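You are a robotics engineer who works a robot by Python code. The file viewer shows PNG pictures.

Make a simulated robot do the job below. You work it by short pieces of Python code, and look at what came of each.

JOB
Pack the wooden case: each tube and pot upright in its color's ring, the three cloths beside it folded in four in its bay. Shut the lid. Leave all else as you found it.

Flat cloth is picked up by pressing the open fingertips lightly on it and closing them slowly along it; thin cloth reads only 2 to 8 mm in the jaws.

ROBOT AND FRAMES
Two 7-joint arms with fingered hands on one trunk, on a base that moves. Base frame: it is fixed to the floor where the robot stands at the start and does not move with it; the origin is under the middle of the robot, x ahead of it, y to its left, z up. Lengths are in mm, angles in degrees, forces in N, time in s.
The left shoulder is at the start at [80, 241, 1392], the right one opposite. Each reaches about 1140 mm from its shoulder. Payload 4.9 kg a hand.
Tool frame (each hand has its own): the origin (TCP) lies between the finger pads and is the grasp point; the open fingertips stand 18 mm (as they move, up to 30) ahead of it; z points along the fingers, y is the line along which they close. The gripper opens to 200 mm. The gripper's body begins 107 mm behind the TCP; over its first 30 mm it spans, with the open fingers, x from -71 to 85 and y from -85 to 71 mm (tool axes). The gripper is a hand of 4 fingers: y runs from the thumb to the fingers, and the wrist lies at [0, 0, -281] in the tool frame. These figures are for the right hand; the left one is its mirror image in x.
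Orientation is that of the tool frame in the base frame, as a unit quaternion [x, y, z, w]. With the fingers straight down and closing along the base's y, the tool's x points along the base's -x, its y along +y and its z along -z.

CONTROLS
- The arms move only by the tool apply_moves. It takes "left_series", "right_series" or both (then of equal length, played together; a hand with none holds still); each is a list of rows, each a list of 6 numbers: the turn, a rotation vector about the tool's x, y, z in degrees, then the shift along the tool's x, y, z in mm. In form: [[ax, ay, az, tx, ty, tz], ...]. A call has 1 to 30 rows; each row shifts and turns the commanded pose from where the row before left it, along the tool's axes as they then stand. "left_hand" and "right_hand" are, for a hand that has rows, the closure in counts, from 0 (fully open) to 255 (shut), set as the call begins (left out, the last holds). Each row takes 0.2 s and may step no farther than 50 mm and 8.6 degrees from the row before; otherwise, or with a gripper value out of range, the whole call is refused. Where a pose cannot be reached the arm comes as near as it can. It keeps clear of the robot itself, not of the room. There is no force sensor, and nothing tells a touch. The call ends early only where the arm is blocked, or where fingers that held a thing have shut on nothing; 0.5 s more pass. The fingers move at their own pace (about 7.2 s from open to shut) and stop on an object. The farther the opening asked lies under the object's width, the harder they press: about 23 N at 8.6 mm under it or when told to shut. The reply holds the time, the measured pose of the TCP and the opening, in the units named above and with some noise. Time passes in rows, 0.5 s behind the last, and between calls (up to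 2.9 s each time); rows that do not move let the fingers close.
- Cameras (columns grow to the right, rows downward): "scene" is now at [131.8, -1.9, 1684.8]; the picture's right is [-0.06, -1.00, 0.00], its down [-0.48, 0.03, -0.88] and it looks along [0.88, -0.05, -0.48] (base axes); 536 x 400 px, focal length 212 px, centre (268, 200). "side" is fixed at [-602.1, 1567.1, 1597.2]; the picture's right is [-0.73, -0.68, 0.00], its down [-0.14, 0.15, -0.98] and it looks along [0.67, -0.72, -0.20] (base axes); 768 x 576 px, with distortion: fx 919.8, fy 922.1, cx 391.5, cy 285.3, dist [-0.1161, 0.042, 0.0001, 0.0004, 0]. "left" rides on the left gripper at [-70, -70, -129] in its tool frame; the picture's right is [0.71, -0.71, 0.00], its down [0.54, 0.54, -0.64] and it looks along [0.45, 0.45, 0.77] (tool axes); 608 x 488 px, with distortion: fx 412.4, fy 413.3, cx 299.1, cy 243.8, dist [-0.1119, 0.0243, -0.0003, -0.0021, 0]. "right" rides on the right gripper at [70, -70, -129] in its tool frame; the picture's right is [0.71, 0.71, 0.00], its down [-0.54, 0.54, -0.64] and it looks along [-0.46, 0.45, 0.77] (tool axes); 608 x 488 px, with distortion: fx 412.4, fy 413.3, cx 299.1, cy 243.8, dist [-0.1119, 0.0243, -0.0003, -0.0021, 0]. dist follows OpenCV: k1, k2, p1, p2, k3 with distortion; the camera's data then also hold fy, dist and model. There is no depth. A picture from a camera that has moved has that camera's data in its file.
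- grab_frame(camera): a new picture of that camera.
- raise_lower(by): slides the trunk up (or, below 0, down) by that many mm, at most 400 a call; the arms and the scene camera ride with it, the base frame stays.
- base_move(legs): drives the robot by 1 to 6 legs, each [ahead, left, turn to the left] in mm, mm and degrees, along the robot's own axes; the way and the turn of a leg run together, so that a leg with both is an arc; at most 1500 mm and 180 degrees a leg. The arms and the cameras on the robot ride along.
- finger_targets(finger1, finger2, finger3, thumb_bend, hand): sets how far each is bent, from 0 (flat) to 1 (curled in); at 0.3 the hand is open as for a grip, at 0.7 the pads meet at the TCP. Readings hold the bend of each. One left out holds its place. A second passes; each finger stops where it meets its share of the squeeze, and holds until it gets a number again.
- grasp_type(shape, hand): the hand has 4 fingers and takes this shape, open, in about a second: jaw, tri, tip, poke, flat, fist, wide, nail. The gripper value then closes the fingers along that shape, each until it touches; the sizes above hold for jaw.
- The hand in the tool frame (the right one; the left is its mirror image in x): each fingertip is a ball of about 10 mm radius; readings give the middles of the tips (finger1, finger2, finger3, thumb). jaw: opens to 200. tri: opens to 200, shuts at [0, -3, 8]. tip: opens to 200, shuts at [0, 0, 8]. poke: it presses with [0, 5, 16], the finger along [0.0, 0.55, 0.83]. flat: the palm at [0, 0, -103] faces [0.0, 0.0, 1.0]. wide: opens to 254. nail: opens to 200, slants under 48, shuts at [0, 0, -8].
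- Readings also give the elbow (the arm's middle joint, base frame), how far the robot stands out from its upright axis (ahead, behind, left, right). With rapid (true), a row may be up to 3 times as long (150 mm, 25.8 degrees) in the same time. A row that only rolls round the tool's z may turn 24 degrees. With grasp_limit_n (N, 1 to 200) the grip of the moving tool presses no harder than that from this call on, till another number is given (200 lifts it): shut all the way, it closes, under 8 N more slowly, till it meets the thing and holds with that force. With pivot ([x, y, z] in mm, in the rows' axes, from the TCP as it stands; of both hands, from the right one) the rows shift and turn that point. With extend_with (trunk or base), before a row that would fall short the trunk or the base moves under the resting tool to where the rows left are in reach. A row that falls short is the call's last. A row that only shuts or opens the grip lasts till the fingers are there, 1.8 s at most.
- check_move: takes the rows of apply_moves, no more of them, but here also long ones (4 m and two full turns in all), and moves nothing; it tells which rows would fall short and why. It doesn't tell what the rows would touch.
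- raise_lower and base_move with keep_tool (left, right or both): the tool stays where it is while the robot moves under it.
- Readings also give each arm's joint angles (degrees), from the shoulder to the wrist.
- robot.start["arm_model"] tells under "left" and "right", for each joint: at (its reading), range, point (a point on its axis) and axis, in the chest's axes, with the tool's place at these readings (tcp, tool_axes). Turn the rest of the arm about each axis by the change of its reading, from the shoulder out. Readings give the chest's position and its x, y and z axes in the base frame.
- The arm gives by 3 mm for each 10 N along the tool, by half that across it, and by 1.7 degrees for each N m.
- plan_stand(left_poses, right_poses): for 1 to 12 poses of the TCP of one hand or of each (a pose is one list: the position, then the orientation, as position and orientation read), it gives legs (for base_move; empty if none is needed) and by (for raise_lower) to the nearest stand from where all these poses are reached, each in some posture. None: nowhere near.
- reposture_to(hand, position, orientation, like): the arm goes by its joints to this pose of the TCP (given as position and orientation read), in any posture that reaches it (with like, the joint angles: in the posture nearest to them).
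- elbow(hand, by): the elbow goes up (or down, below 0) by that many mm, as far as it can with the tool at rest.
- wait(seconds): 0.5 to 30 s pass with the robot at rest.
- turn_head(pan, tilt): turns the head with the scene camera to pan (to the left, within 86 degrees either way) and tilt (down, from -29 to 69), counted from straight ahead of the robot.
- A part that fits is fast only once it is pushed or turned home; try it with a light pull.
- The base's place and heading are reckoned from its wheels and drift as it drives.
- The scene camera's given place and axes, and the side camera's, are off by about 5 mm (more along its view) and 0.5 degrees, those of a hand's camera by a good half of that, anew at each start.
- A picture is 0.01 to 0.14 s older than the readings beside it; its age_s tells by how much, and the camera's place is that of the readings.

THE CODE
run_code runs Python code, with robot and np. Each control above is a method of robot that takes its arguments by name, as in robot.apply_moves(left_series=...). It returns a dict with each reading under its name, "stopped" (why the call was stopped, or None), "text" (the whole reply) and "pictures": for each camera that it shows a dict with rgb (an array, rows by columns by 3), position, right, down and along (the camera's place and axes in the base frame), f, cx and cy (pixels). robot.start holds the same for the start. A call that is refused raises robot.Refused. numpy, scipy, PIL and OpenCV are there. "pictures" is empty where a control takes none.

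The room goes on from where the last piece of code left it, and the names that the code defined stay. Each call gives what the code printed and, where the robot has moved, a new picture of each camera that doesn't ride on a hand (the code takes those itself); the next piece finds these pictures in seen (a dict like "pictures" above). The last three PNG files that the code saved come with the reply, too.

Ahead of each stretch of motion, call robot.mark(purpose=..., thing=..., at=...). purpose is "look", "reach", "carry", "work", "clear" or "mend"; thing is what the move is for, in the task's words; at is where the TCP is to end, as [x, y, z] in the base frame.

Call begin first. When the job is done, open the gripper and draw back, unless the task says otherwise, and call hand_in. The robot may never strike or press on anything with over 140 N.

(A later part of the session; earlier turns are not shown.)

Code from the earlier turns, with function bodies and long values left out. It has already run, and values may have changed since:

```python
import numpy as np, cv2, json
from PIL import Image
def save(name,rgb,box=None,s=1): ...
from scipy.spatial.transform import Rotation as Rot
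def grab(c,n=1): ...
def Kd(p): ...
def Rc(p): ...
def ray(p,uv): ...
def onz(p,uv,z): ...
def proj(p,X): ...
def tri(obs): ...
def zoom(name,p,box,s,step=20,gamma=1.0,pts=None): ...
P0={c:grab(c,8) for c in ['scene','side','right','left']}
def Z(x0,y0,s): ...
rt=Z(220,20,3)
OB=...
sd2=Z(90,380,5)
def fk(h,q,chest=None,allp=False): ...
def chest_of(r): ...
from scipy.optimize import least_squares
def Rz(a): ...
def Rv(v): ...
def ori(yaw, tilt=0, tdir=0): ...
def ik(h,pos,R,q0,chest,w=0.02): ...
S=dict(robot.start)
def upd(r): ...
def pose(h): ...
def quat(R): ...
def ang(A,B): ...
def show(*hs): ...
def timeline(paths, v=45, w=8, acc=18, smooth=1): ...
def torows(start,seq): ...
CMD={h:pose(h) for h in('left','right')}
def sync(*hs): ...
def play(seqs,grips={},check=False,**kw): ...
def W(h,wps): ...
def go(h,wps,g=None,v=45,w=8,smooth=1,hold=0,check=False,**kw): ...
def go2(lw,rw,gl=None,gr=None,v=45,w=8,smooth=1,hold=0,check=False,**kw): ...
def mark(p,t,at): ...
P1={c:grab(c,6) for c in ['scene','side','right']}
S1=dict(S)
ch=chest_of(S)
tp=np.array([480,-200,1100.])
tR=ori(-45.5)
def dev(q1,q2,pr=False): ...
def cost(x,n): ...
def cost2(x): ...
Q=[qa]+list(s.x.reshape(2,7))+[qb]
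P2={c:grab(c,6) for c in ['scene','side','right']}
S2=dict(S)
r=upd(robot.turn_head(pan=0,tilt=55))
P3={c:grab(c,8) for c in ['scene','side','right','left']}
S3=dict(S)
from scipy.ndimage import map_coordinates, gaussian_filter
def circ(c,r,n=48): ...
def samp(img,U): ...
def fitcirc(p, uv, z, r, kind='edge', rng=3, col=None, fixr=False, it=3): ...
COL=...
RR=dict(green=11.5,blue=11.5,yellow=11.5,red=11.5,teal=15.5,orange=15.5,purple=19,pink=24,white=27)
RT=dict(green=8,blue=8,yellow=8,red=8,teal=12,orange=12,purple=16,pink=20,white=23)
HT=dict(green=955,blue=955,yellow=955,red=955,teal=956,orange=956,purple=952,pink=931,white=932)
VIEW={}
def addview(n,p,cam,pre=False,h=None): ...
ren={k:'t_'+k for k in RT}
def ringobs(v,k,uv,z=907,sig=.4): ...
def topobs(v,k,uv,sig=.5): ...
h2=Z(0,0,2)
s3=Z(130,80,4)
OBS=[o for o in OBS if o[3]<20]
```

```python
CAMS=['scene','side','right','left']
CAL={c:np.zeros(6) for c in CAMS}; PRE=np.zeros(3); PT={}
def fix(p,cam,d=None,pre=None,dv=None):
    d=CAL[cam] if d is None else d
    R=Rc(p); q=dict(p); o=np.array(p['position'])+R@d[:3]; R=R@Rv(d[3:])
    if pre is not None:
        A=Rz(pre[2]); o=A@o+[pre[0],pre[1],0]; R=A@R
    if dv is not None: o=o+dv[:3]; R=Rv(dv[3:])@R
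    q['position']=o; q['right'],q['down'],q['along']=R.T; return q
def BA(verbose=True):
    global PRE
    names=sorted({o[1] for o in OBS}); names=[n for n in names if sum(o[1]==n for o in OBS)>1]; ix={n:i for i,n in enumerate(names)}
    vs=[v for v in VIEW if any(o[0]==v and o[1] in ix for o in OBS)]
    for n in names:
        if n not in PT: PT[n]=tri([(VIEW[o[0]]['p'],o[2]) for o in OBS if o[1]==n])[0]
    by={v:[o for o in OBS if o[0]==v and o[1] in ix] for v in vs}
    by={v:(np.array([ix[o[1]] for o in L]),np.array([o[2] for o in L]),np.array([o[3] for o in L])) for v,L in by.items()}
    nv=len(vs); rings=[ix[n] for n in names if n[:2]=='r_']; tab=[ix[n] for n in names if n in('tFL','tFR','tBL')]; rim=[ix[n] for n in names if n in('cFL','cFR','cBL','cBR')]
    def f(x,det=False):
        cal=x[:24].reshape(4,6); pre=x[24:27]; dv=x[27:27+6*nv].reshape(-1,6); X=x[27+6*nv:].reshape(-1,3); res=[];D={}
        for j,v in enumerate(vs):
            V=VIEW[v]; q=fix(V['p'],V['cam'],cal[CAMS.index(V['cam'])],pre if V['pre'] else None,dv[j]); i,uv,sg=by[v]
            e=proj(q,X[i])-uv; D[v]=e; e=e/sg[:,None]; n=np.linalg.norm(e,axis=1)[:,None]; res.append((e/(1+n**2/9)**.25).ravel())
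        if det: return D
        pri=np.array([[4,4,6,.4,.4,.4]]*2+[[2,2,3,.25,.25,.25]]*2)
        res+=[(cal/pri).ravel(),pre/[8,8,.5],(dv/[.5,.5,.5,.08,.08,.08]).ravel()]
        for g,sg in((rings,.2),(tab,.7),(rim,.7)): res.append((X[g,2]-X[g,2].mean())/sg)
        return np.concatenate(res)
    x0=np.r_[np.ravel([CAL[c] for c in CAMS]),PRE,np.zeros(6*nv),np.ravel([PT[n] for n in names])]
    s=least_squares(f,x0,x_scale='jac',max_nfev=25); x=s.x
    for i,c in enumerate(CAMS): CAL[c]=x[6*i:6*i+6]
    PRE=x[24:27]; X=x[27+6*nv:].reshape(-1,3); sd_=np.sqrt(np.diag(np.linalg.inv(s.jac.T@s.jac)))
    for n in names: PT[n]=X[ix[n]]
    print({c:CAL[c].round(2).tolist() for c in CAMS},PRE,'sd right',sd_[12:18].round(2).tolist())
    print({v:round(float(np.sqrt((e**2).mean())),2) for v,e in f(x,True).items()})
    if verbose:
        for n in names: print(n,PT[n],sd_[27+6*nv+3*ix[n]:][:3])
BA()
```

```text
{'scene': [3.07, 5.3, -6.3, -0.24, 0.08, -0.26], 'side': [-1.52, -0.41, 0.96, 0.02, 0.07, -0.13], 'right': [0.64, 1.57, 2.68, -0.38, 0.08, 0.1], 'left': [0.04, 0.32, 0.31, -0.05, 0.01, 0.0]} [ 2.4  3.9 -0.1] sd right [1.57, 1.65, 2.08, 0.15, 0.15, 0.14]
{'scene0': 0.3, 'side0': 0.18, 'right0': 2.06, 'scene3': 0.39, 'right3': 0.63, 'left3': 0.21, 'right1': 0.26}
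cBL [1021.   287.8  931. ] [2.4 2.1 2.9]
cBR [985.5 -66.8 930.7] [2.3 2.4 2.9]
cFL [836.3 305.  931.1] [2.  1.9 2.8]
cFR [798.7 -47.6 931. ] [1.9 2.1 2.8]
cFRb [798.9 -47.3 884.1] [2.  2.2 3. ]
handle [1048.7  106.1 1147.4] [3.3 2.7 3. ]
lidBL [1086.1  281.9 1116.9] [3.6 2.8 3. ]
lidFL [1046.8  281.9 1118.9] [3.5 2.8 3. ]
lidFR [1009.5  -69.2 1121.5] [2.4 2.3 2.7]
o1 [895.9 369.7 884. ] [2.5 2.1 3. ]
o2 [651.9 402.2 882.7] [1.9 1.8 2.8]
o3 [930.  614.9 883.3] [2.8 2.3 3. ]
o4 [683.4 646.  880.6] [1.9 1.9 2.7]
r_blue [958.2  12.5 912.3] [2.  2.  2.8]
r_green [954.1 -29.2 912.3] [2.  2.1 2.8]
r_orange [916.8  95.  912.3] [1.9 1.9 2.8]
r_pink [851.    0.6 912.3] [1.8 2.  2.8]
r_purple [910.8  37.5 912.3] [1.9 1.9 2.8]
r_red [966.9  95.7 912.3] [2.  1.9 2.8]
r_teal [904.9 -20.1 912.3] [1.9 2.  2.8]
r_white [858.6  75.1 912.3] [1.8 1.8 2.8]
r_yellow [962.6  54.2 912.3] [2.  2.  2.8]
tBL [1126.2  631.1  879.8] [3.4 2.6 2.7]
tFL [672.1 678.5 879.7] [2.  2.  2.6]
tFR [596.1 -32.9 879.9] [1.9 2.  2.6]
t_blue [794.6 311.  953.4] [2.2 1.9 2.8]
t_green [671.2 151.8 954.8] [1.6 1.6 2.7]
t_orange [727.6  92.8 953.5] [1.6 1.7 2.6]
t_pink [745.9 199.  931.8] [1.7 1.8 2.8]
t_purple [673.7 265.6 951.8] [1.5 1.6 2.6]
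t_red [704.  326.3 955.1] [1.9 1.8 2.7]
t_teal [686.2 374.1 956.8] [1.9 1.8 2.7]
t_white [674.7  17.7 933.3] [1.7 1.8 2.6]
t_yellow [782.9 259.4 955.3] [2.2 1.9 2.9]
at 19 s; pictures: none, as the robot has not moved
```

```python
def toolcam(p,St,h):
    pos=np.array(St[h+'_position']);R=Rot.from_quat(St[h+'_orientation']).as_matrix()
    q=dict(p);q['position']=R.T@(p['position']-pos)
    for k in('right','down','along'): q[k]=R.T@p[k]
    return q
def nomcam(h):
    s=1 if h=='right' else -1; a=np.radians(40)
    q=dict(P3[h]); q['position']=np.array([70.*s,-70,-129]); al=np.array([-s*np.sin(a)/2**.5,np.sin(a)/2**.5,np.cos(a)]); rr=np.array([1,s,0])/2**.5
    q['right'],q['along'],q['down']=rr,al,np.cross(al,rr); return q
for Pk,Sk in((P0,robot.start),(P1,S1),(P2,S2),(P3,S3)):
    q=toolcam(Pk['right'],Sk,'right'); print(q['position'],q['along'].round(4).tolist(),q['right'].round(4).tolist())
print(nomcam('right')['along'].round(4).tolist())
q=fix(nomcam('right'),'right')
def onplane(q,uv,k,val):
    v=ray(q,uv);return q['position']+v*(val-q['position'][k])/v[k]
for n,xy in dict(dist=(790,256),mid=(975,296)).items(): print(n,onplane(q,h2(*xy),1,-11))
for n,xy in dict(dist=(812,585),mid=(903,776)).items(): print(n,onplane(q,h2(*xy),0,11))
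tips=np.array(S3['right_fingertips'])
im=cv2.resize(P3['right']['rgb'].astype(np.uint8)[100:340,170:430],None,fx=5,fy=5,interpolation=cv2.INTER_CUBIC)
def sphere_outline(q,c,r,n=60):
    d=c-q['position'];L=np.linalg.norm(d);d=d/L;a=np.cross(d,[0,0,1.]);a/=np.linalg.norm(a);b=np.cross(d,a);t=np.arange(n)*2*np.pi/n
    return proj(q,c-d*r*r/L+r*np.sqrt(1-r*r/L/L)*(np.outer(np.cos(t),a)+np.outer(np.sin(t),b)))
for qq,col in((nomcam('right'),(255,0,0)),(q,(0,255,0))):
  for t in tips:
    for u in sphere_outline(qq,t,10): cv2.circle(im,(int((u[0]-170+.5)*5),int((u[1]-100+.5)*5)),1,col,-1)
Image.fromarray(im).save('a.png')
zoom('b.png',P3['side'],(370,230,480,350),8,10,.8)
```

```text
[  69.6  -70.  -128.9] [-0.4558, 0.4536, 0.7657] [0.706, 0.7082, 0.0008]
[  69.4  -69.9 -128.8] [-0.4549, 0.4544, 0.7658] [0.7068, 0.7074, 0.0]
[  69.5  -69.8 -128.9] [-0.4558, 0.4536, 0.7658] [0.7068, 0.7074, 0.0017]
[  69.3  -69.7 -128.8] [-0.4558, 0.4535, 0.7659] [0.7067, 0.7075, 0.0017]
[-0.4545, 0.4545, 0.766]
dist [ 52.  -11.  -14.7]
mid [ 68.8 -11.  -49.9]
dist [ 11.   53.1 -11.2]
mid [ 11.   70.9 -48.5]
at 19 s; pictures: a.png, b.png
```

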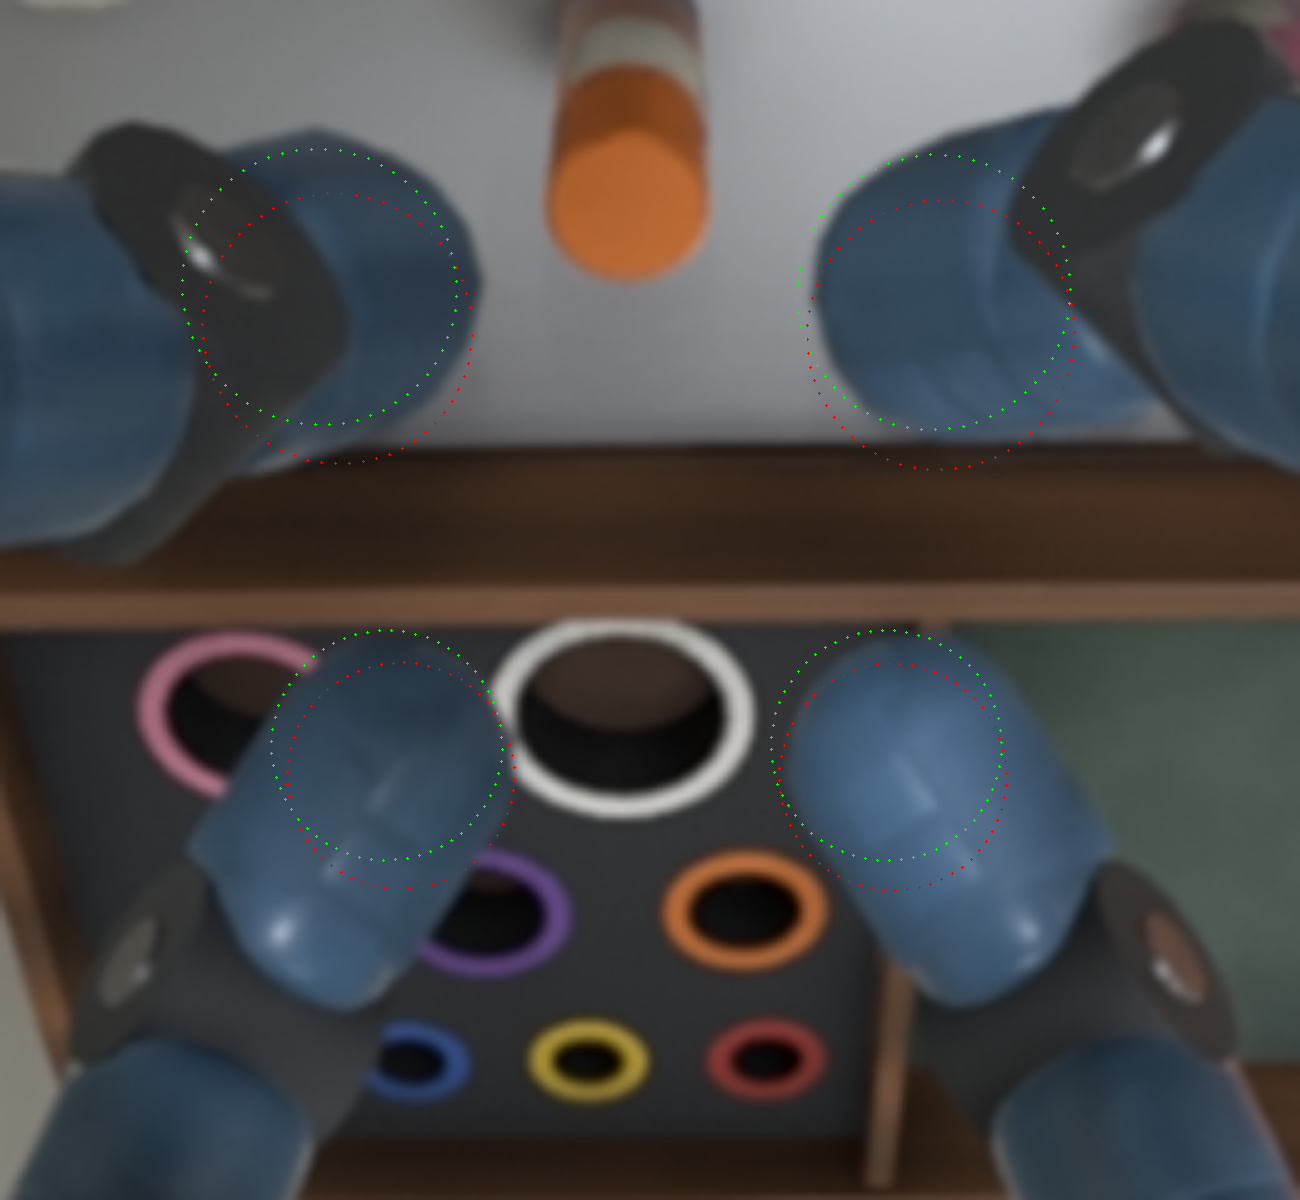

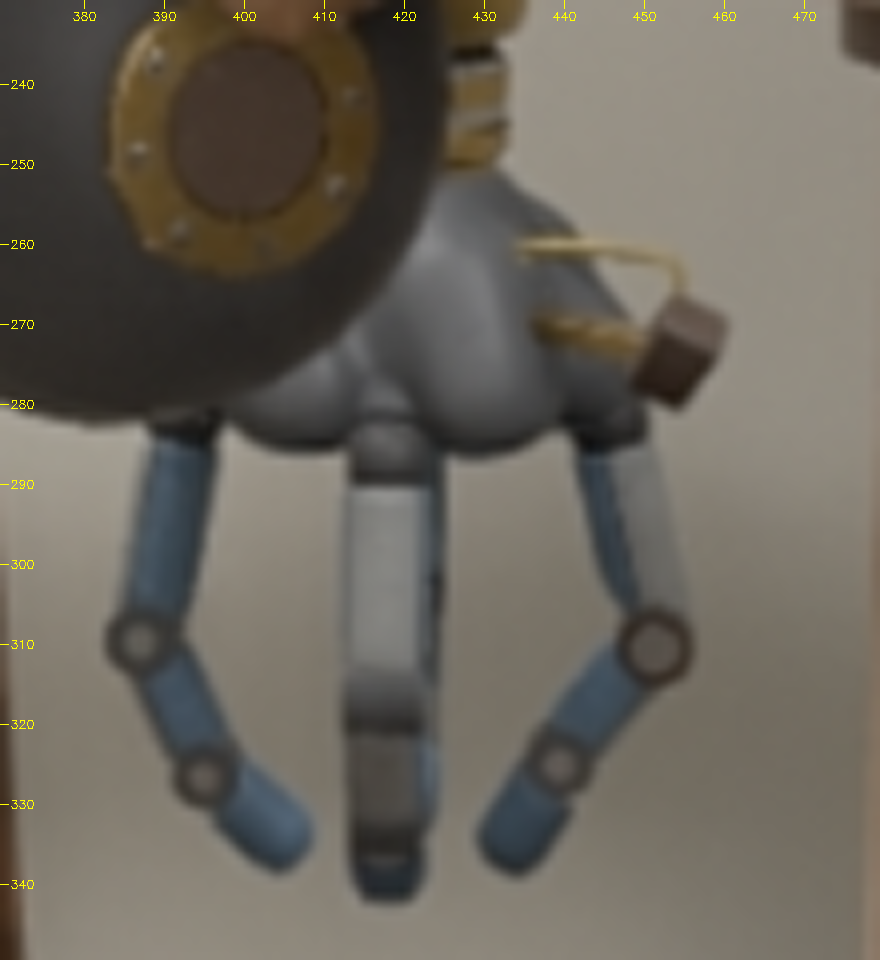

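```python
# fingertips as known points for the right camera
VIEW['rtool']=dict(p=toolcam(P3['right'],S3,'right'),cam='right',pre=False)
z5=Z(170,100,5); KNOWN={}
for i,xy in {0:(950,292),1:(897,748),2:(397,752),3:(338,286)}.items():
    KNOWN['tipR%d'%i]=np.array(S3['right_fingertips'][i]); OBS.append(('rtool','tipR%d'%i,z5(*xy),1.5))
def BA(verbose=True):
    global PRE
    names=sorted({o[1] for o in OBS}); names=[n for n in names if n in KNOWN or sum(o[1]==n for o in OBS)>1]; ix={n:i for i,n in enumerate(names)}
    vs=[v for v in VIEW if any(o[0]==v and o[1] in ix for o in OBS)]
    for n in names:
        if n not in PT: PT[n]=KNOWN[n].copy() if n in KNOWN else tri([(VIEW[o[0]]['p'],o[2]) for o in OBS if o[1]==n])[0]
    by={v:[o for o in OBS if o[0]==v and o[1] in ix] for v in vs}
    by={v:(np.array([ix[o[1]] for o in L]),np.array([o[2] for o in L]),np.array([o[3] for o in L])) for v,L in by.items()}
    nv=len(vs); rings=[ix[n] for n in names if n[:2]=='r_']; tab=[ix[n] for n in names if n in('tFL','tFR','tBL')]; rim=[ix[n] for n in names if n in('cFL','cFR','cBL','cBR')]
    kn=[n for n in names if n in KNOWN]
    def f(x,det=False):
        cal=x[:24].reshape(4,6); pre=x[24:27]; dv=x[27:27+6*nv].reshape(-1,6); X=x[27+6*nv:].reshape(-1,3); res=[];D={}
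        for j,v in enumerate(vs):
            V=VIEW[v]; q=fix(V['p'],V['cam'],cal[CAMS.index(V['cam'])],pre if V['pre'] else None,dv[j]); i,uv,sg=by[v]
            e=proj(q,X[i])-uv; D[v]=e; e=e/sg[:,None]; n=np.linalg.norm(e,axis=1)[:,None]; res.append((e/(1+n**2/9)**.25).ravel())
        if det: return D
        pri=np.array([[4,4,6,.4,.4,.4]]*2+[[2,2,3,.25,.25,.25]]*2)
        res+=[(cal/pri).ravel(),pre/[8,8,.5],(dv/[.5,.5,.5,.08,.08,.08]).ravel()]+[(X[ix[n]]-KNOWN[n])/.5 for n in kn]
        for g,sg in((rings,.2),(tab,.7),(rim,.7)): res.append((X[g,2]-X[g,2].mean())/sg)
        return np.concatenate(res)
    x0=np.r_[np.ravel([CAL[c] for c in CAMS]),PRE,np.zeros(6*nv),np.ravel([PT[n] for n in names])]
    s=least_squares(f,x0,x_scale='jac',max_nfev=15); x=s.x
    for i,c in enumerate(CAMS): CAL[c]=x[6*i:6*i+6]
    PRE=x[24:27]; X=x[27+6*nv:].reshape(-1,3); sd_=np.sqrt(np.diag(np.linalg.inv(s.jac.T@s.jac)))
    for n in names: PT[n]=X[ix[n]]
    print({c:CAL[c].round(2).tolist() for c in CAMS},PRE,'sd right',sd_[12:18].round(2).tolist())
    print({v:round(float(np.sqrt((e**2).mean())),2) for v,e in f(x,True).items()})
    if verbose:
        for n in names:
            if verbose is True or n[:2] in verbose: print(n,PT[n],sd_[27+6*nv+3*ix[n]:][:3])
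OBS=[o for o in OBS if not(o[0]=='right0' and o[1]=='lidFR')]; LIDFR=PT['lidFR'].copy()
BA(['t_','r_','tF','cF','cB'])
from functools import lru_cache
@lru_cache(None)
def finger(r):
    def ch_(a):
        t=np.cumsum([a[0],a[1],.53*a[1]]); P=[np.array([57.,-112])]
        for L,k in zip((64,41,29),t): P.append(P[-1]+L*np.array([np.sin(k),np.cos(k)]))
        return np.array(P)
    return ch_(least_squares(lambda a:ch_(a)[-1]-[r,8],[.2,-.6]).x)
print(finger(31),finger(18),finger(110))
def handballs(radii,h='right'):
    B=[];s=1 if h=='right' else -1
    for d,r in zip([(s,0),(0,1),(-s,0),(0,-1)],radii):
        F=finger(round(float(r),1))
        for i,rad in zip(range(3),(12.5,11.5,10.5)):
            for t in np.linspace(0,1,9):
                x=F[i]*(1-t)+F[i+1]*t; B.append([d[0]*x[0],d[1]*x[0],x[1],rad if i<2 else 11.5-1.5*t])
    for a in np.arange(16)*np.pi/8:
        for z,rr_ in((-125,50),(-145,48),(-165,35),(-190,20),(-215,20),(-245,15)): B.append([rr_*np.cos(a),rr_*np.sin(a),z,22])
    B+=[[0,0,-281,55],[75*s,-75,-137,22]]
    return np.array(B)
TH=-6.15; U=Rz(TH)
def dbox(X,c,R,hs):
    q=np.abs((X-c)@R)-hs; return np.linalg.norm(np.maximum(q,0),axis=1)+np.minimum(q.max(1),0)
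def dcyl(X,c,r):
    q=np.c_[np.linalg.norm(X[:,:2]-c[:2],axis=1)-r,X[:,2]-c[2]]; return np.linalg.norm(np.maximum(q,0),axis=1)+np.minimum(q.max(1),0)
def boxes():
    C=np.mean([PT[k] for k in('cFL','cFR','cBL','cBR')],0); zr=C[2]; out={}
    for n,c,hs in[('front',(-90,0),(4,177)),('back',(90,0),(4,177)),('left',(0,173),(94,4)),('right',(0,-173),(94,4)),('div',(0,0),(94,3))]:
        out[n]=(C+U@[c[0],c[1],-25],U,np.array([*hs,25]))
    H=C+U@[97,0,4]; L=U@Rv([0,7.5,0])
    for n,c,hs in[('lidtop',(20,0,184),(20,177,4)),('lidbot',(20,0,4),(20,177,4)),('lidL',(20,173,94),(20,4,94)),('lidR',(20,-173,94),(20,4,94)),('lidP',(36,0,94),(4,177,94)),('handle',(22,0,203),(6,42,18))]:
        out[n]=(H+L@c,L,np.array(hs))
    out['wall']=(PT['tBL']+U@[55,0,0],U,np.array([50,2000,2000]))
    return out
def clear(pos,R,radii,cyls={},h='right',n=3):
    B=handballs(radii if np.ndim(radii) else [radii]*4,h); X=pos+B[:,:3]@R.T
    d={k:(dbox(X,*b)-B[:,3]).min() for k,b in boxes().items()}; d.update({k:(dcyl(X,*c)-B[:,3]).min() for k,c in cyls.items()})
    return [(k,round(float(v),1)) for k,v in sorted(d.items(),key=lambda x:x[1])[:n]]
b=boxes(); print(b['lidtop'][0]+b['lidtop'][1]@[-20,177,4],PT['lidFL'],b['handle'][0]+b['handle'][1]@[0,0,14],PT['handle'])
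RT=dict(green=7.8,blue=7.8,yellow=7.8,red=7.8,teal=9.8,orange=11.6,purple=13.8,pink=16.7,white=20.8)
ORDER=['green','blue','yellow','red','teal','purple','orange','pink','white']
for i,k in enumerate(ORDER):
    on={j:(PT['t_'+j],RT[j]) for j in ORDER[i+1:]}; inn={j:(np.r_[PT['r_'+j][:2],PT['t_'+j][2]+6],RT[j]) for j in ORDER[:i]}
    for yaw,tl in([(-71,12),(-51.2,12),(-51.2,18)] if i<4 else [(-51.2,0),(-51.2,6),(-66,0),(-36,0)]):
        R=ori(yaw,tl,TH); top=PT['t_'+k]; g=top-[0,0,11]-R[:,2]*8; pl=np.r_[PT['r_'+k][:2],top[2]+6-11]-R[:,2]*8
        print(k,yaw,tl,'pick',clear(g,R,RT[k]+16,on,n=2),'place',clear(pl,R,RT[k]+13,inn))
```

```text
{'scene': [3.24, 5.52, -6.15, -0.26, 0.09, -0.25], 'side': [-1.48, -0.31, 0.75, -0.0, 0.08, -0.14], 'right': [0.17, 1.15, 2.9, -0.35, 0.08, 0.1], 'left': [0.1, 0.25, 0.23, -0.04, 0.02, 0.0]} [ 2.2  3.7 -0.1] sd right [0.76, 0.76, 1.52, 0.15, 0.15, 0.14]
{'scene0': 0.3, 'side0': 0.18, 'right0': 2.12, 'scene3': 0.39, 'right3': 0.65, 'left3': 0.21, 'right1': 0.27, 'rtool': 0.33}
cBL [1020.9  287.4  930. ] [2.1 1.7 2.1]
cBR [985.5 -67.3 929.7] [2.1 1.8 2.1]
cFL [836.2 304.7 930.1] [1.7 1.5 2.1]
cFR [798.6 -48.2 930. ] [1.6 1.5 2.1]
cFRb [798.7 -47.8 883.1] [1.7 1.7 2.4]
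r_blue [958.2  12.  911.3] [1.7 1.4 2.1]
r_green [954.1 -29.8 911.3] [1.7 1.5 2.1]
r_orange [916.7  94.5 911.3] [1.6 1.3 2.1]
r_pink [850.9   0.2 911.3] [1.5 1.3 2.1]
r_purple [910.7  37.  911.3] [1.6 1.3 2.1]
r_red [966.9  95.3 911.3] [1.7 1.3 2.1]
r_teal [904.8 -20.6 911.3] [1.6 1.4 2.1]
r_white [858.5  74.7 911.3] [1.5 1.2 2.1]
r_yellow [962.6  53.7 911.3] [1.7 1.3 2.1]
tFL [671.8 678.3 878.9] [1.8 1.9 2. ]
tFR [595.7 -33.4 879. ] [1.4 1.5 2. ]
t_blue [794.4 310.7 952.6] [1.9 1.6 2.2]
t_green [670.9 151.5 954. ] [1.1 0.9 2.1]
t_orange [727.4  92.4 952.6] [1.2 1.  2. ]
t_pink [745.6 198.6 930.8] [1.4 1.4 2.1]
t_purple [673.4 265.3 951.1] [1.2 1.2 1.9]
t_red [703.7 326.  954.3] [1.7 1.5 2.2]
t_teal [685.9 373.8 955.9] [1.6 1.5 2.1]
t_white [674.4  17.2 932.5] [1.2 1.2 1.9]
t_yellow [782.7 259.1 954.4] [1.9 1.6 2.3]
[[  57.  -112. ]
 [  69.5  -49.2]
 [  51.7  -12.3]
 [  31.     8. ]] [[  57.  -112. ]
 [  58.8  -48. ]
 [  38.7  -12.3]
 [  18.     8. ]] [[  57.  -112. ]
 [  94.2  -59.9]
 [ 106.3  -20.8]
 [ 110.     8. ]]
[1050.1  282.1 1120.4] [1046.7  281.4 1118. ] [1056.6  103.4 1146.2] [1048.6  105.6 1146.4]
green -71 12 pick [('orange', 29.1), ('pink', 38.9)] place [('right', 11.9), ('lidbot', 12.8), ('back', 14.3)]
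green -51.2 12 pick [('orange', 22.8), ('pink', 37.3)] place [('lidR', 6.2), ('right', 9.3), ('back', 15.1)]
green -51.2 18 pick [('orange', 26.3), ('pink', 39.9)] place [('right', 8.1), ('lidR', 9.8), ('back', 16.6)]
blue -71 12 pick [('yellow', 7.3), ('front', 18.4)] place [('green', -2.4), ('lidbot', 12.3), ('back', 13.1)]
blue -51.2 12 pick [('yellow', 15.7), ('front', 19.4)] place [('green', 9.0), ('back', 14.1), ('lidbot', 15.8)]
blue -51.2 18 pick [('yellow', 16.1), ('front', 20.7)] place [('green', 8.3), ('back', 15.6), ('lidbot', 16.9)]
yellow -71 12 pick [('front', 22.2), ('pink', 25.7)] place [('blue', -0.6), ('lidbot', 13.5), ('back', 14.9)]
yellow -51.2 12 pick [('pink', 18.0), ('front', 25.6)] place [('blue', 9.9), ('back', 15.8), ('lidbot', 16.7)]
yellow -51.2 18 pick [('pink', 15.6), ('red', 22.9)] place [('blue', 9.5), ('back', 17.3), ('lidbot', 17.8)]
red -71 12 pick [('teal', -10.4), ('purple', 22.9)] place [('yellow', -1.8), ('div', 7.5), ('lidbot', 13.6)]
red -51.2 12 pick [('teal', -2.6), ('purple', 9.4)] place [('div', 6.3), ('yellow', 9.3), ('back', 15.8)]
red -51.2 18 pick [('teal', -1.9), ('purple', 9.2)] place [('div', 4.8), ('yellow', 8.7), ('back', 17.3)]
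teal -51.2 0 pick [('purple', 58.9), ('pink', 116.8)] place [('blue', 6.0), ('green', 14.2), ('right', 14.9)]
teal -51.2 6 pick [('purple', 59.0), ('pink', 119.5)] place [('blue', 9.6), ('right', 13.5), ('green', 15.6)]
teal -66 0 pick [('purple', 49.2), ('pink', 112.7)] place [('blue', 6.0), ('green', 10.5), ('right', 13.1)]
teal -36 0 pick [('purple', 48.4), ('front', 111.1)] place [('green', 4.9), ('blue', 12.1), ('right', 13.1)]
purple -51.2 0 pick [('pink', 32.2), ('orange', 104.7)] place [('yellow', 1.7), ('blue', 3.5), ('green', 13.5)]
purple -51.2 6 pick [('pink', 36.2), ('orange', 107.8)] place [('yellow', 4.4), ('blue', 6.0), ('green', 16.3)]
purple -66 0 pick [('pink', 37.4), ('orange', 98.5)] place [('yellow', -6.8), ('teal', 8.1), ('green', 14.3)]
purple -36 0 pick [('pink', 31.9), ('front', 104.7)] place [('blue', -5.2), ('teal', 8.4), ('yellow', 13.3)]
orange -51.2 0 pick [('white', 28.0), ('front', 48.3)] place [('yellow', 1.2), ('div', 7.9), ('red', 12.0)]
orange -51.2 6 pick [('white', 25.2), ('front', 52.2)] place [('yellow', 5.0), ('div', 6.1), ('red', 13.4)]
orange -66 0 pick [('white', 34.3), ('front', 42.1)] place [('red', 1.8), ('purple', 6.5), ('div', 7.6)]
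orange -36 0 pick [('white', 25.6), ('front', 42.0)] place [('yellow', 0.1), ('purple', 6.6), ('div', 7.6)]
pink -51.2 0 pick [('front', 30.2), ('div', 34.3)] place [('purple', -8.3), ('front', 1.9), ('right', 5.5)]
pink -51.2 6 pick [('front', 33.6), ('div', 38.2)] place [('purple', -4.6), ('front', -1.2), ('right', 3.2)]
pink -66 0 pick [('front', 22.2), ('div', 42.0)] place [('purple', -8.1), ('front', -2.9), ('right', 0.4)]
pink -36 0 pick [('front', 22.1), ('div', 33.9)] place [('teal', -6.4), ('front', -3.0), ('right', 0.3)]
white -51.2 0 pick [('front', 77.3), ('right', 77.3)] place [('purple', -7.8), ('orange', -2.1), ('front', 0.5)]
white -51.2 6 pick [('front', 81.5), ('right', 81.6)] place [('purple', -4.7), ('front', -2.4), ('orange', 0.1)]
white -66 0 pick [('front', 67.8), ('right', 89.7)] place [('orange', -15.8), ('front', -4.3), ('div', 0.9)]
white -36 0 pick [('front', 67.7), ('right', 68.3)] place [('purple', -16.0), ('front', -4.4), ('div', 0.8)]
at 19 s; pictures: none, as the robot has not moved
```

```python
def cnt(w): return int(np.clip(round(255*(1-(w-.4)/200)),0,255))
def gpose(top,R,d=11): return np.array(top)-[0,0,d]-R[:,2]*8
Rg=ori(-66,12,TH); g=gpose(PT['t_green'],Rg)
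print(clear(gpose(np.r_[PT['r_green'][:2],960],Rg),Rg,21))
mark('reach','green tube',g)
r=go('right',[(g+[0,0,45],Rg)],g=cnt(30),v=30,hold=1); show('right')
NV=[3]
def handview(h='right',n=5):
    NV[0]+=1; v=h+str(NV[0]); addview(v,grab(h,n),h); VIEW[v]['S']=dict(S); return v
def cv_(v): return fix(VIEW[v]['p'],VIEW[v]['cam'])
v=handview(); print(v)
zoom('a.png',cv_(v),(0,0,608,488),2,40,pts=[PT[k] for k in PT if k[:2] in('t_','r_')])
```

```text
[('right', 11.5), ('lidbot', 13.4), ('back', 14.4)]
right [668.8 151.2 995.4] z [0.205, -0.024, -0.978] yaw -65.4 w 30.0 q [51.2, 83.6, -109.0, 143.9, 58.6, -85.5, 65.7] t 21.6
right4
at 22 s; pictures: scene, side, a.png
```

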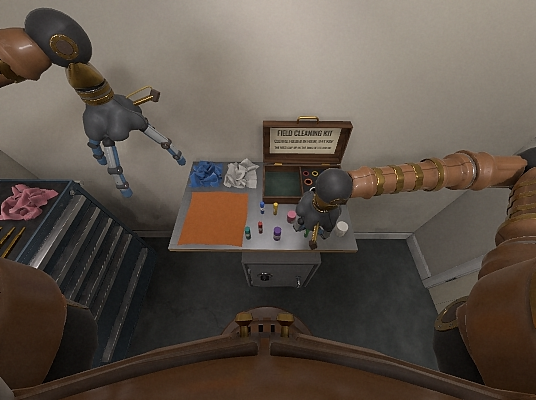

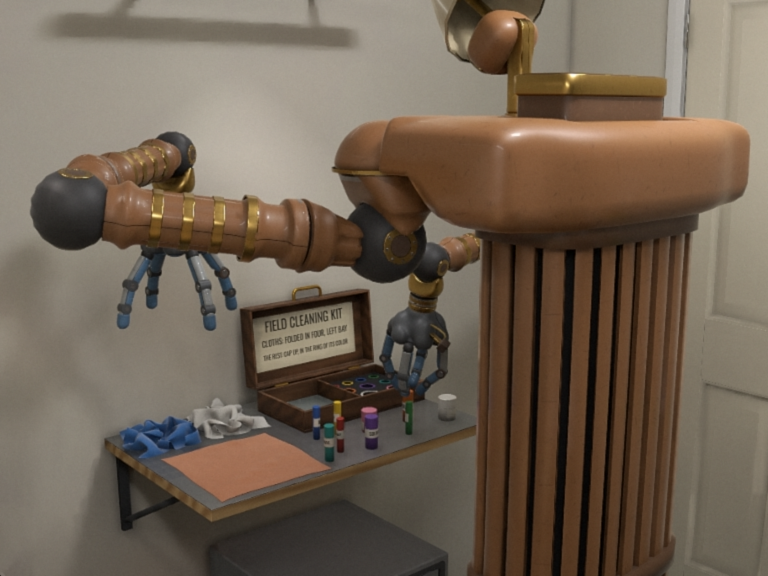

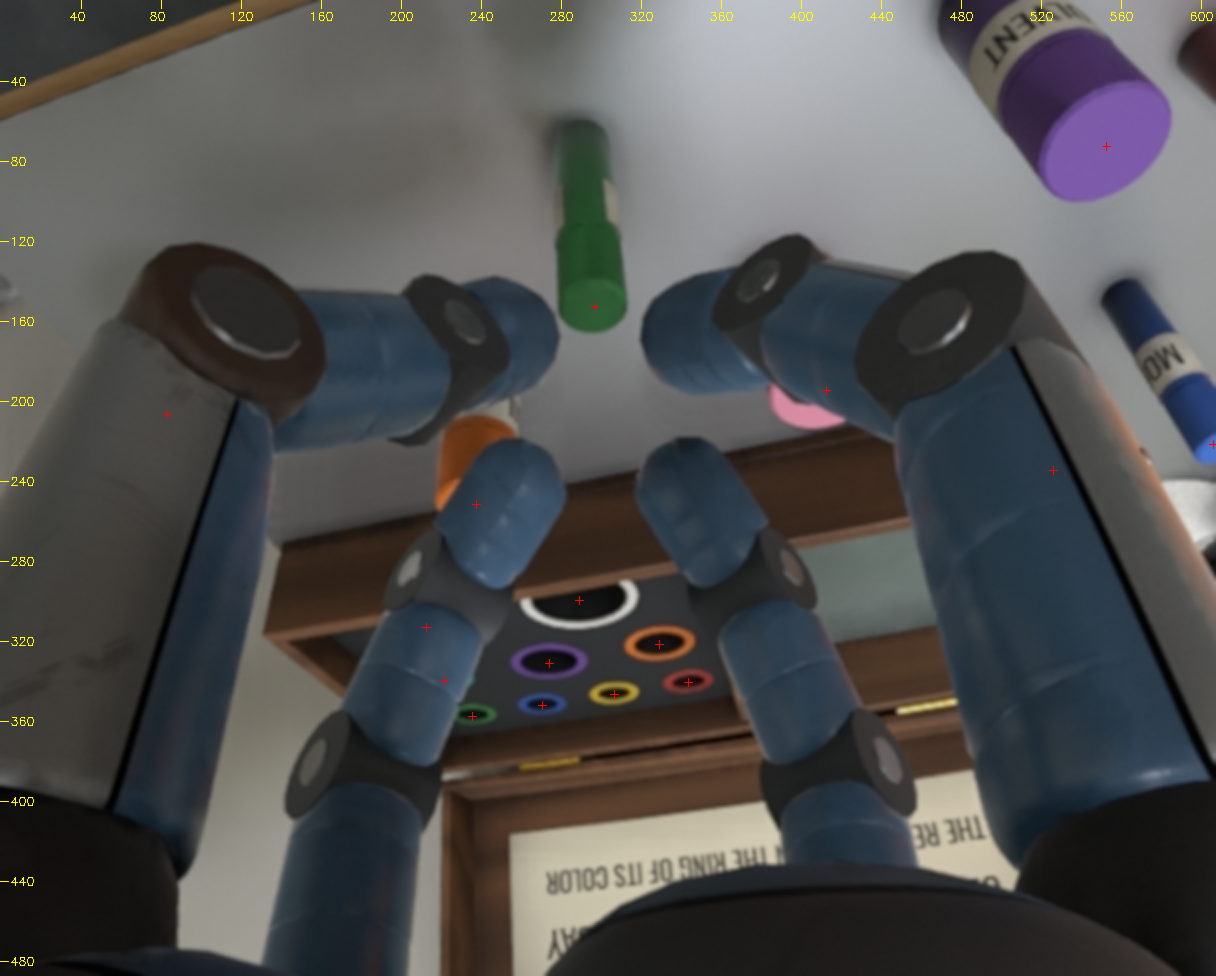

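```python
RR=dict(green=10.8,blue=10.8,yellow=10.8,red=10.8,teal=12.9,orange=14.8,purple=16.9,pink=20,white=24)
def autoobs(v,rings=(),tops=(),pr=True):
    q=cv_(v)
    for k in rings:
        f=fitcirc(q,proj(q,PT['r_'+k]),PT['r_'+k][2],RR[k],'ridge',4,COL[k])
        if f and f[2]>.45 and abs(f[1]-RR[k])<.7:
            OBS.append((v,'r_'+k,f[0],.4 if f[2]>.8 else .8))
            if pr: print('ring',k,(onz(q,f[0],PT['r_'+k][2])-PT['r_'+k])[:2],round(f[1],2),round(f[2],2))
        else: print('ring',k,'rejected',f)
    for k in tops:
        f=fitcirc(q,proj(q,PT['t_'+k]),PT['t_'+k][2],RT[k],'edge',4)
        if f and f[2]>.45 and abs(f[1]-RT[k])<.8:
            OBS.append((v,'t_'+k,f[0],.5 if f[2]>.8 else 1))
            if pr: print('top',k,(onz(q,f[0],PT['t_'+k][2])-PT['t_'+k])[:2],round(f[1],2),round(f[2],2))
        else: print('top',k,'rejected',f)
autoobs(v,['white','purple','orange','green','blue','yellow','red'],['green','purple'])
BA(['t_','r_'])
zoom('a.png',cv_(v),(250,40,350,180),8,20,.6,pts=list(circ(PT['t_green'],7.8,12))+list(circ(np.r_[PT['t_green'][:2],PT['tFR'][2]],7.5,12)))
```

```text
ring white [-0.5  0. ] 24.03 0.6
ring purple [-1.   0.4] 16.92 1.0
ring orange [-0.6  0.2] 14.86 1.0
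ring green [-2.3  0.8] 10.74 0.75
ring blue [-1.4  0.7] 10.58 0.98
ring yellow [-1.   0.4] 10.64 1.0
ring red [-0.9  0.3] 10.63 0.92
top green [-0.3 -0.2] 7.9 0.79
top purple [-0.6 -0.4] 13.9 0.92
{'scene': [3.39, 5.62, -6.28, -0.26, 0.08, -0.26], 'side': [-1.3, -0.14, 0.09, -0.0, 0.07, -0.14], 'right': [0.3, 1.06, 2.99, -0.38, 0.04, 0.07], 'left': [0.06, 0.22, 0.23, -0.03, 0.01, 0.0]} [ 2.   3.7 -0.1] sd right [0.72, 0.73, 1.43, 0.12, 0.13, 0.13]
{'scene0': 0.3, 'side0': 0.18, 'right0': 2.13, 'scene3': 0.39, 'right3': 0.64, 'left3': 0.21, 'right1': 0.27, 'rtool': 0.34, 'right4': 0.12}
r_blue [958.5  11.8 911. ] [1.5 1.2 1.6]
r_green [954.3 -30.1 911. ] [1.5 1.3 1.6]
r_orange [917.   94.4 911. ] [1.4 1.1 1.6]
r_pink [851.1  -0.1 911. ] [1.3 1.2 1.6]
r_purple [911.   36.8 911. ] [1.4 1.1 1.6]
r_red [967.2  95.2 911. ] [1.5 1.1 1.6]
r_teal [905.1 -20.8 911. ] [1.4 1.3 1.6]
r_white [858.7  74.4 911. ] [1.3 1.  1.6]
r_yellow [962.9  53.5 911. ] [1.5 1.2 1.6]
t_blue [794.5 310.6 952.2] [1.9 1.5 1.9]
t_green [670.9 151.3 953.8] [1.1 0.8 1.5]
t_orange [727.5  92.2 952.2] [1.1 0.9 1.6]
t_pink [745.8 198.4 930.5] [1.3 1.2 1.7]
t_purple [673.4 265.2 950.5] [1.1 0.9 1.5]
t_red [703.8 325.9 954. ] [1.6 1.4 1.8]
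t_teal [686.  373.8 955.6] [1.6 1.3 1.8]
t_white [674.5  16.9 932.2] [1.1 1.  1.6]
t_yellow [782.9 259.  954.1] [1.9 1.5 1.9]
at 22 s; pictures: a.png
```

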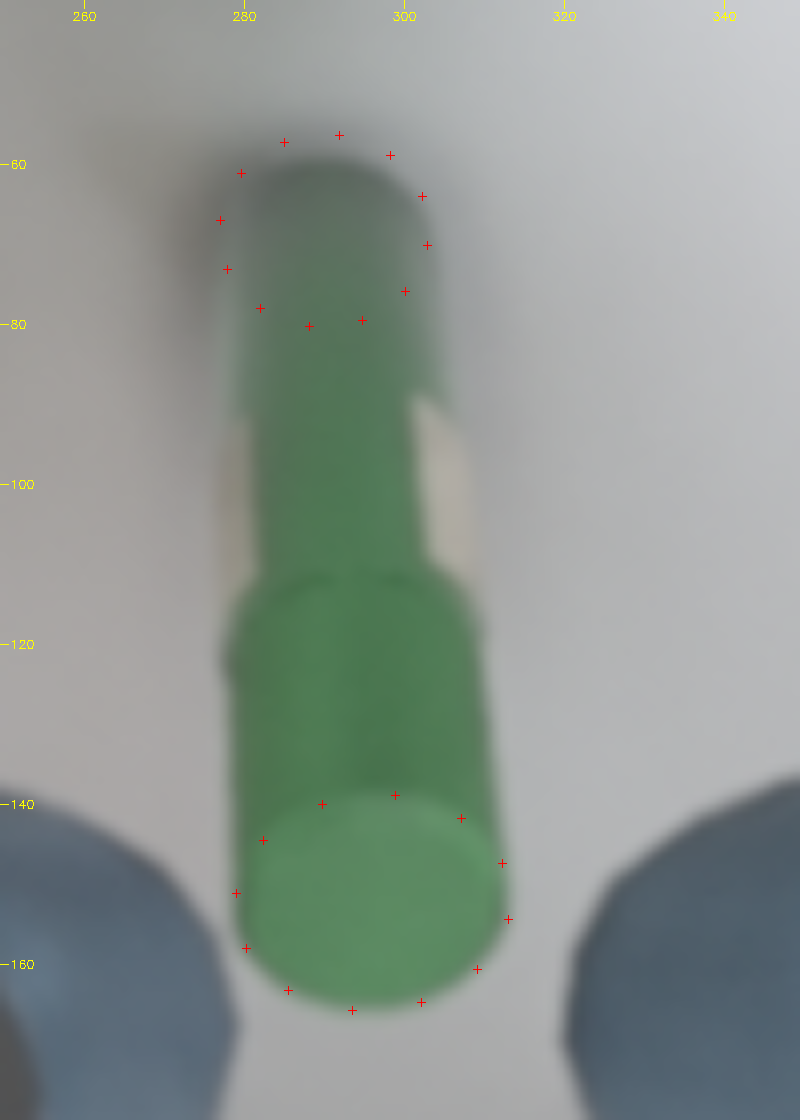

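```python
ZT=882.
print(CMD['right'][0]-pose('right')[0])
g=gpose(PT['t_green'],Rg)
mark('reach','green tube',g)
r=go('right',[(g,Rg)],v=18); show('right')
r=play({'right':[CMD['right']]*2},{'right':255},grasp_limit_n=10); show('right'); print(S['right_fingertips'],r['text'][:200])
v=handview(); print(v)
zoom('a.png',cv_(v),(200,40,400,280),5,20,.6,pts=list(circ(PT['t_green'],7.8,12))+list(circ(np.r_[PT['t_green'][:2],ZT],7.5,12)))
```

```text
[0.5 0.5 0.4]
right [669.6 150.6 949.8] z [0.206, -0.027, -0.978] yaw -65.4 w 30.0 q [51.2, 80.8, -115.0, 141.2, 52.3, -83.3, 65.4] t 22.8
right [669.2 150.5 950.1] z [0.205, -0.024, -0.978] yaw -65.4 w 11.9 q [51.2, 80.8, -115.0, 141.2, 52.3, -83.3, 65.4] t 24.3
[[15.5, 0.1, 8.6], [0.4, 15.2, 8.5], [-14.9, -1.1, 7.9], [0.5, -16.3, 8.4]] clock: 24.3
left_position: [793.0, 645.2, 1221.2]
left_orientation: [0.051, 0.999, -0.001, -0.002]
left_grip_width: 199.8
left_shape: jaw
left_bend: [0.3, 0.3, 0.3, 0.3]
left_fingertips: [[-110.6, 0.4
right5
at 24 s; pictures: scene, side, a.png
```

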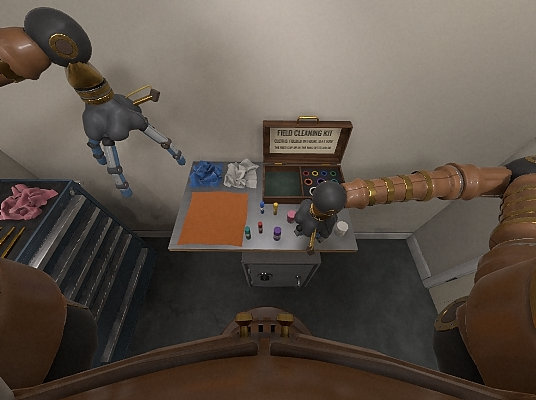

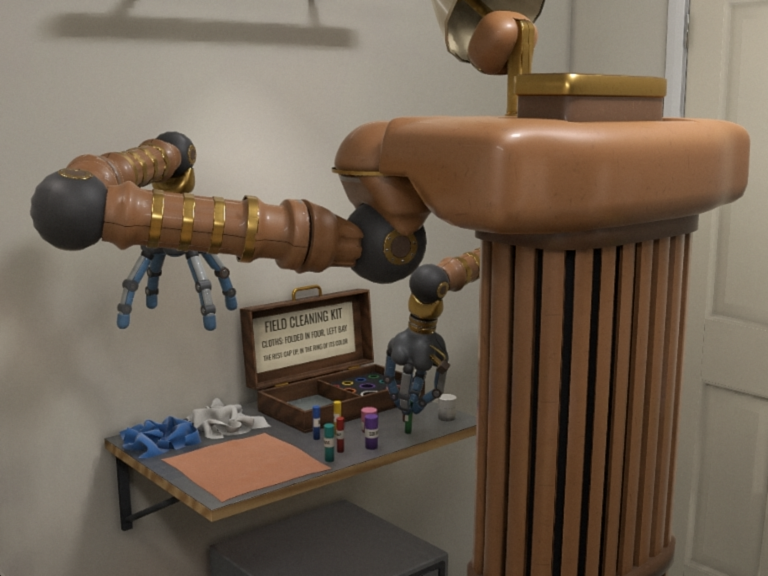

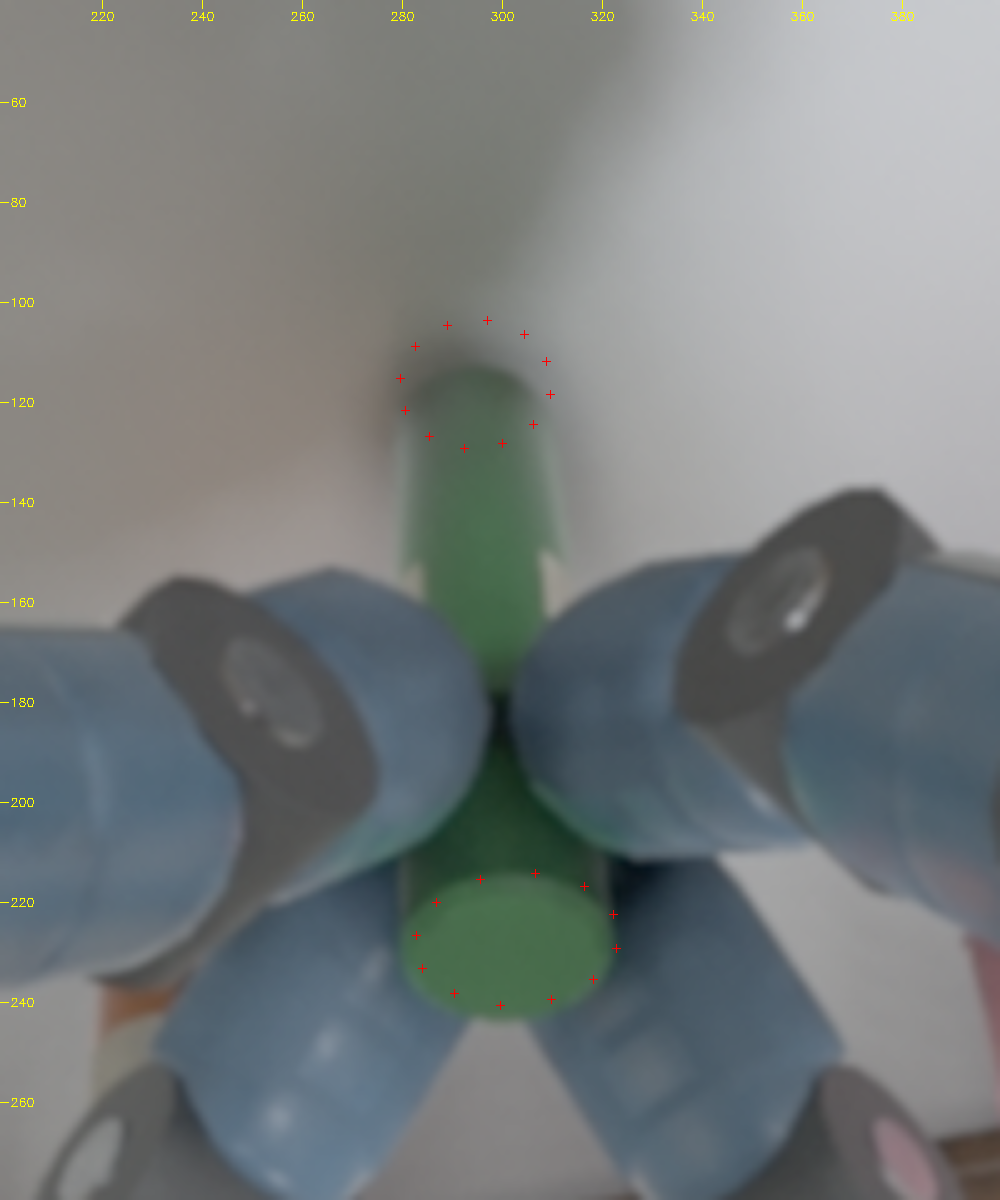

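```python
rp=PT['r_green']
hv=np.r_[rp[:2],0]+U@[-14,0,0]+[0,0,911+68+22]
print(clear(hv,Rg,16))
mark('carry','green tube',hv)
r=go('right',[g+[0,0,30],g+[10,-5,100],np.r_[hv[:2],0]+U@[-70,10,0]+[0,0,1040],hv],v=[20,35,45,28],hold=1); show('right')
v=handview(); print(v)
zoom('a.png',cv_(v),(200,20,400,260),5,20,.6,pts=list(circ(PT['r_green'],10.8,12)))
zoom('b.png',grab('side',6),(330,300,430,410),8,10,.7)
```

```text
[('lidtop', 33.3), ('lidR', 35.2), ('lidP', 49.0)]
right [ 939.9  -29.7 1000.7] z [0.205, -0.024, -0.978] yaw -65.4 w 12.4 q [53.5, 86.1, -100.7, 100.3, 74.6, -72.3, 20.0] t 27.5
right6
at 27 s; pictures: scene, side, a.png, b.png
```

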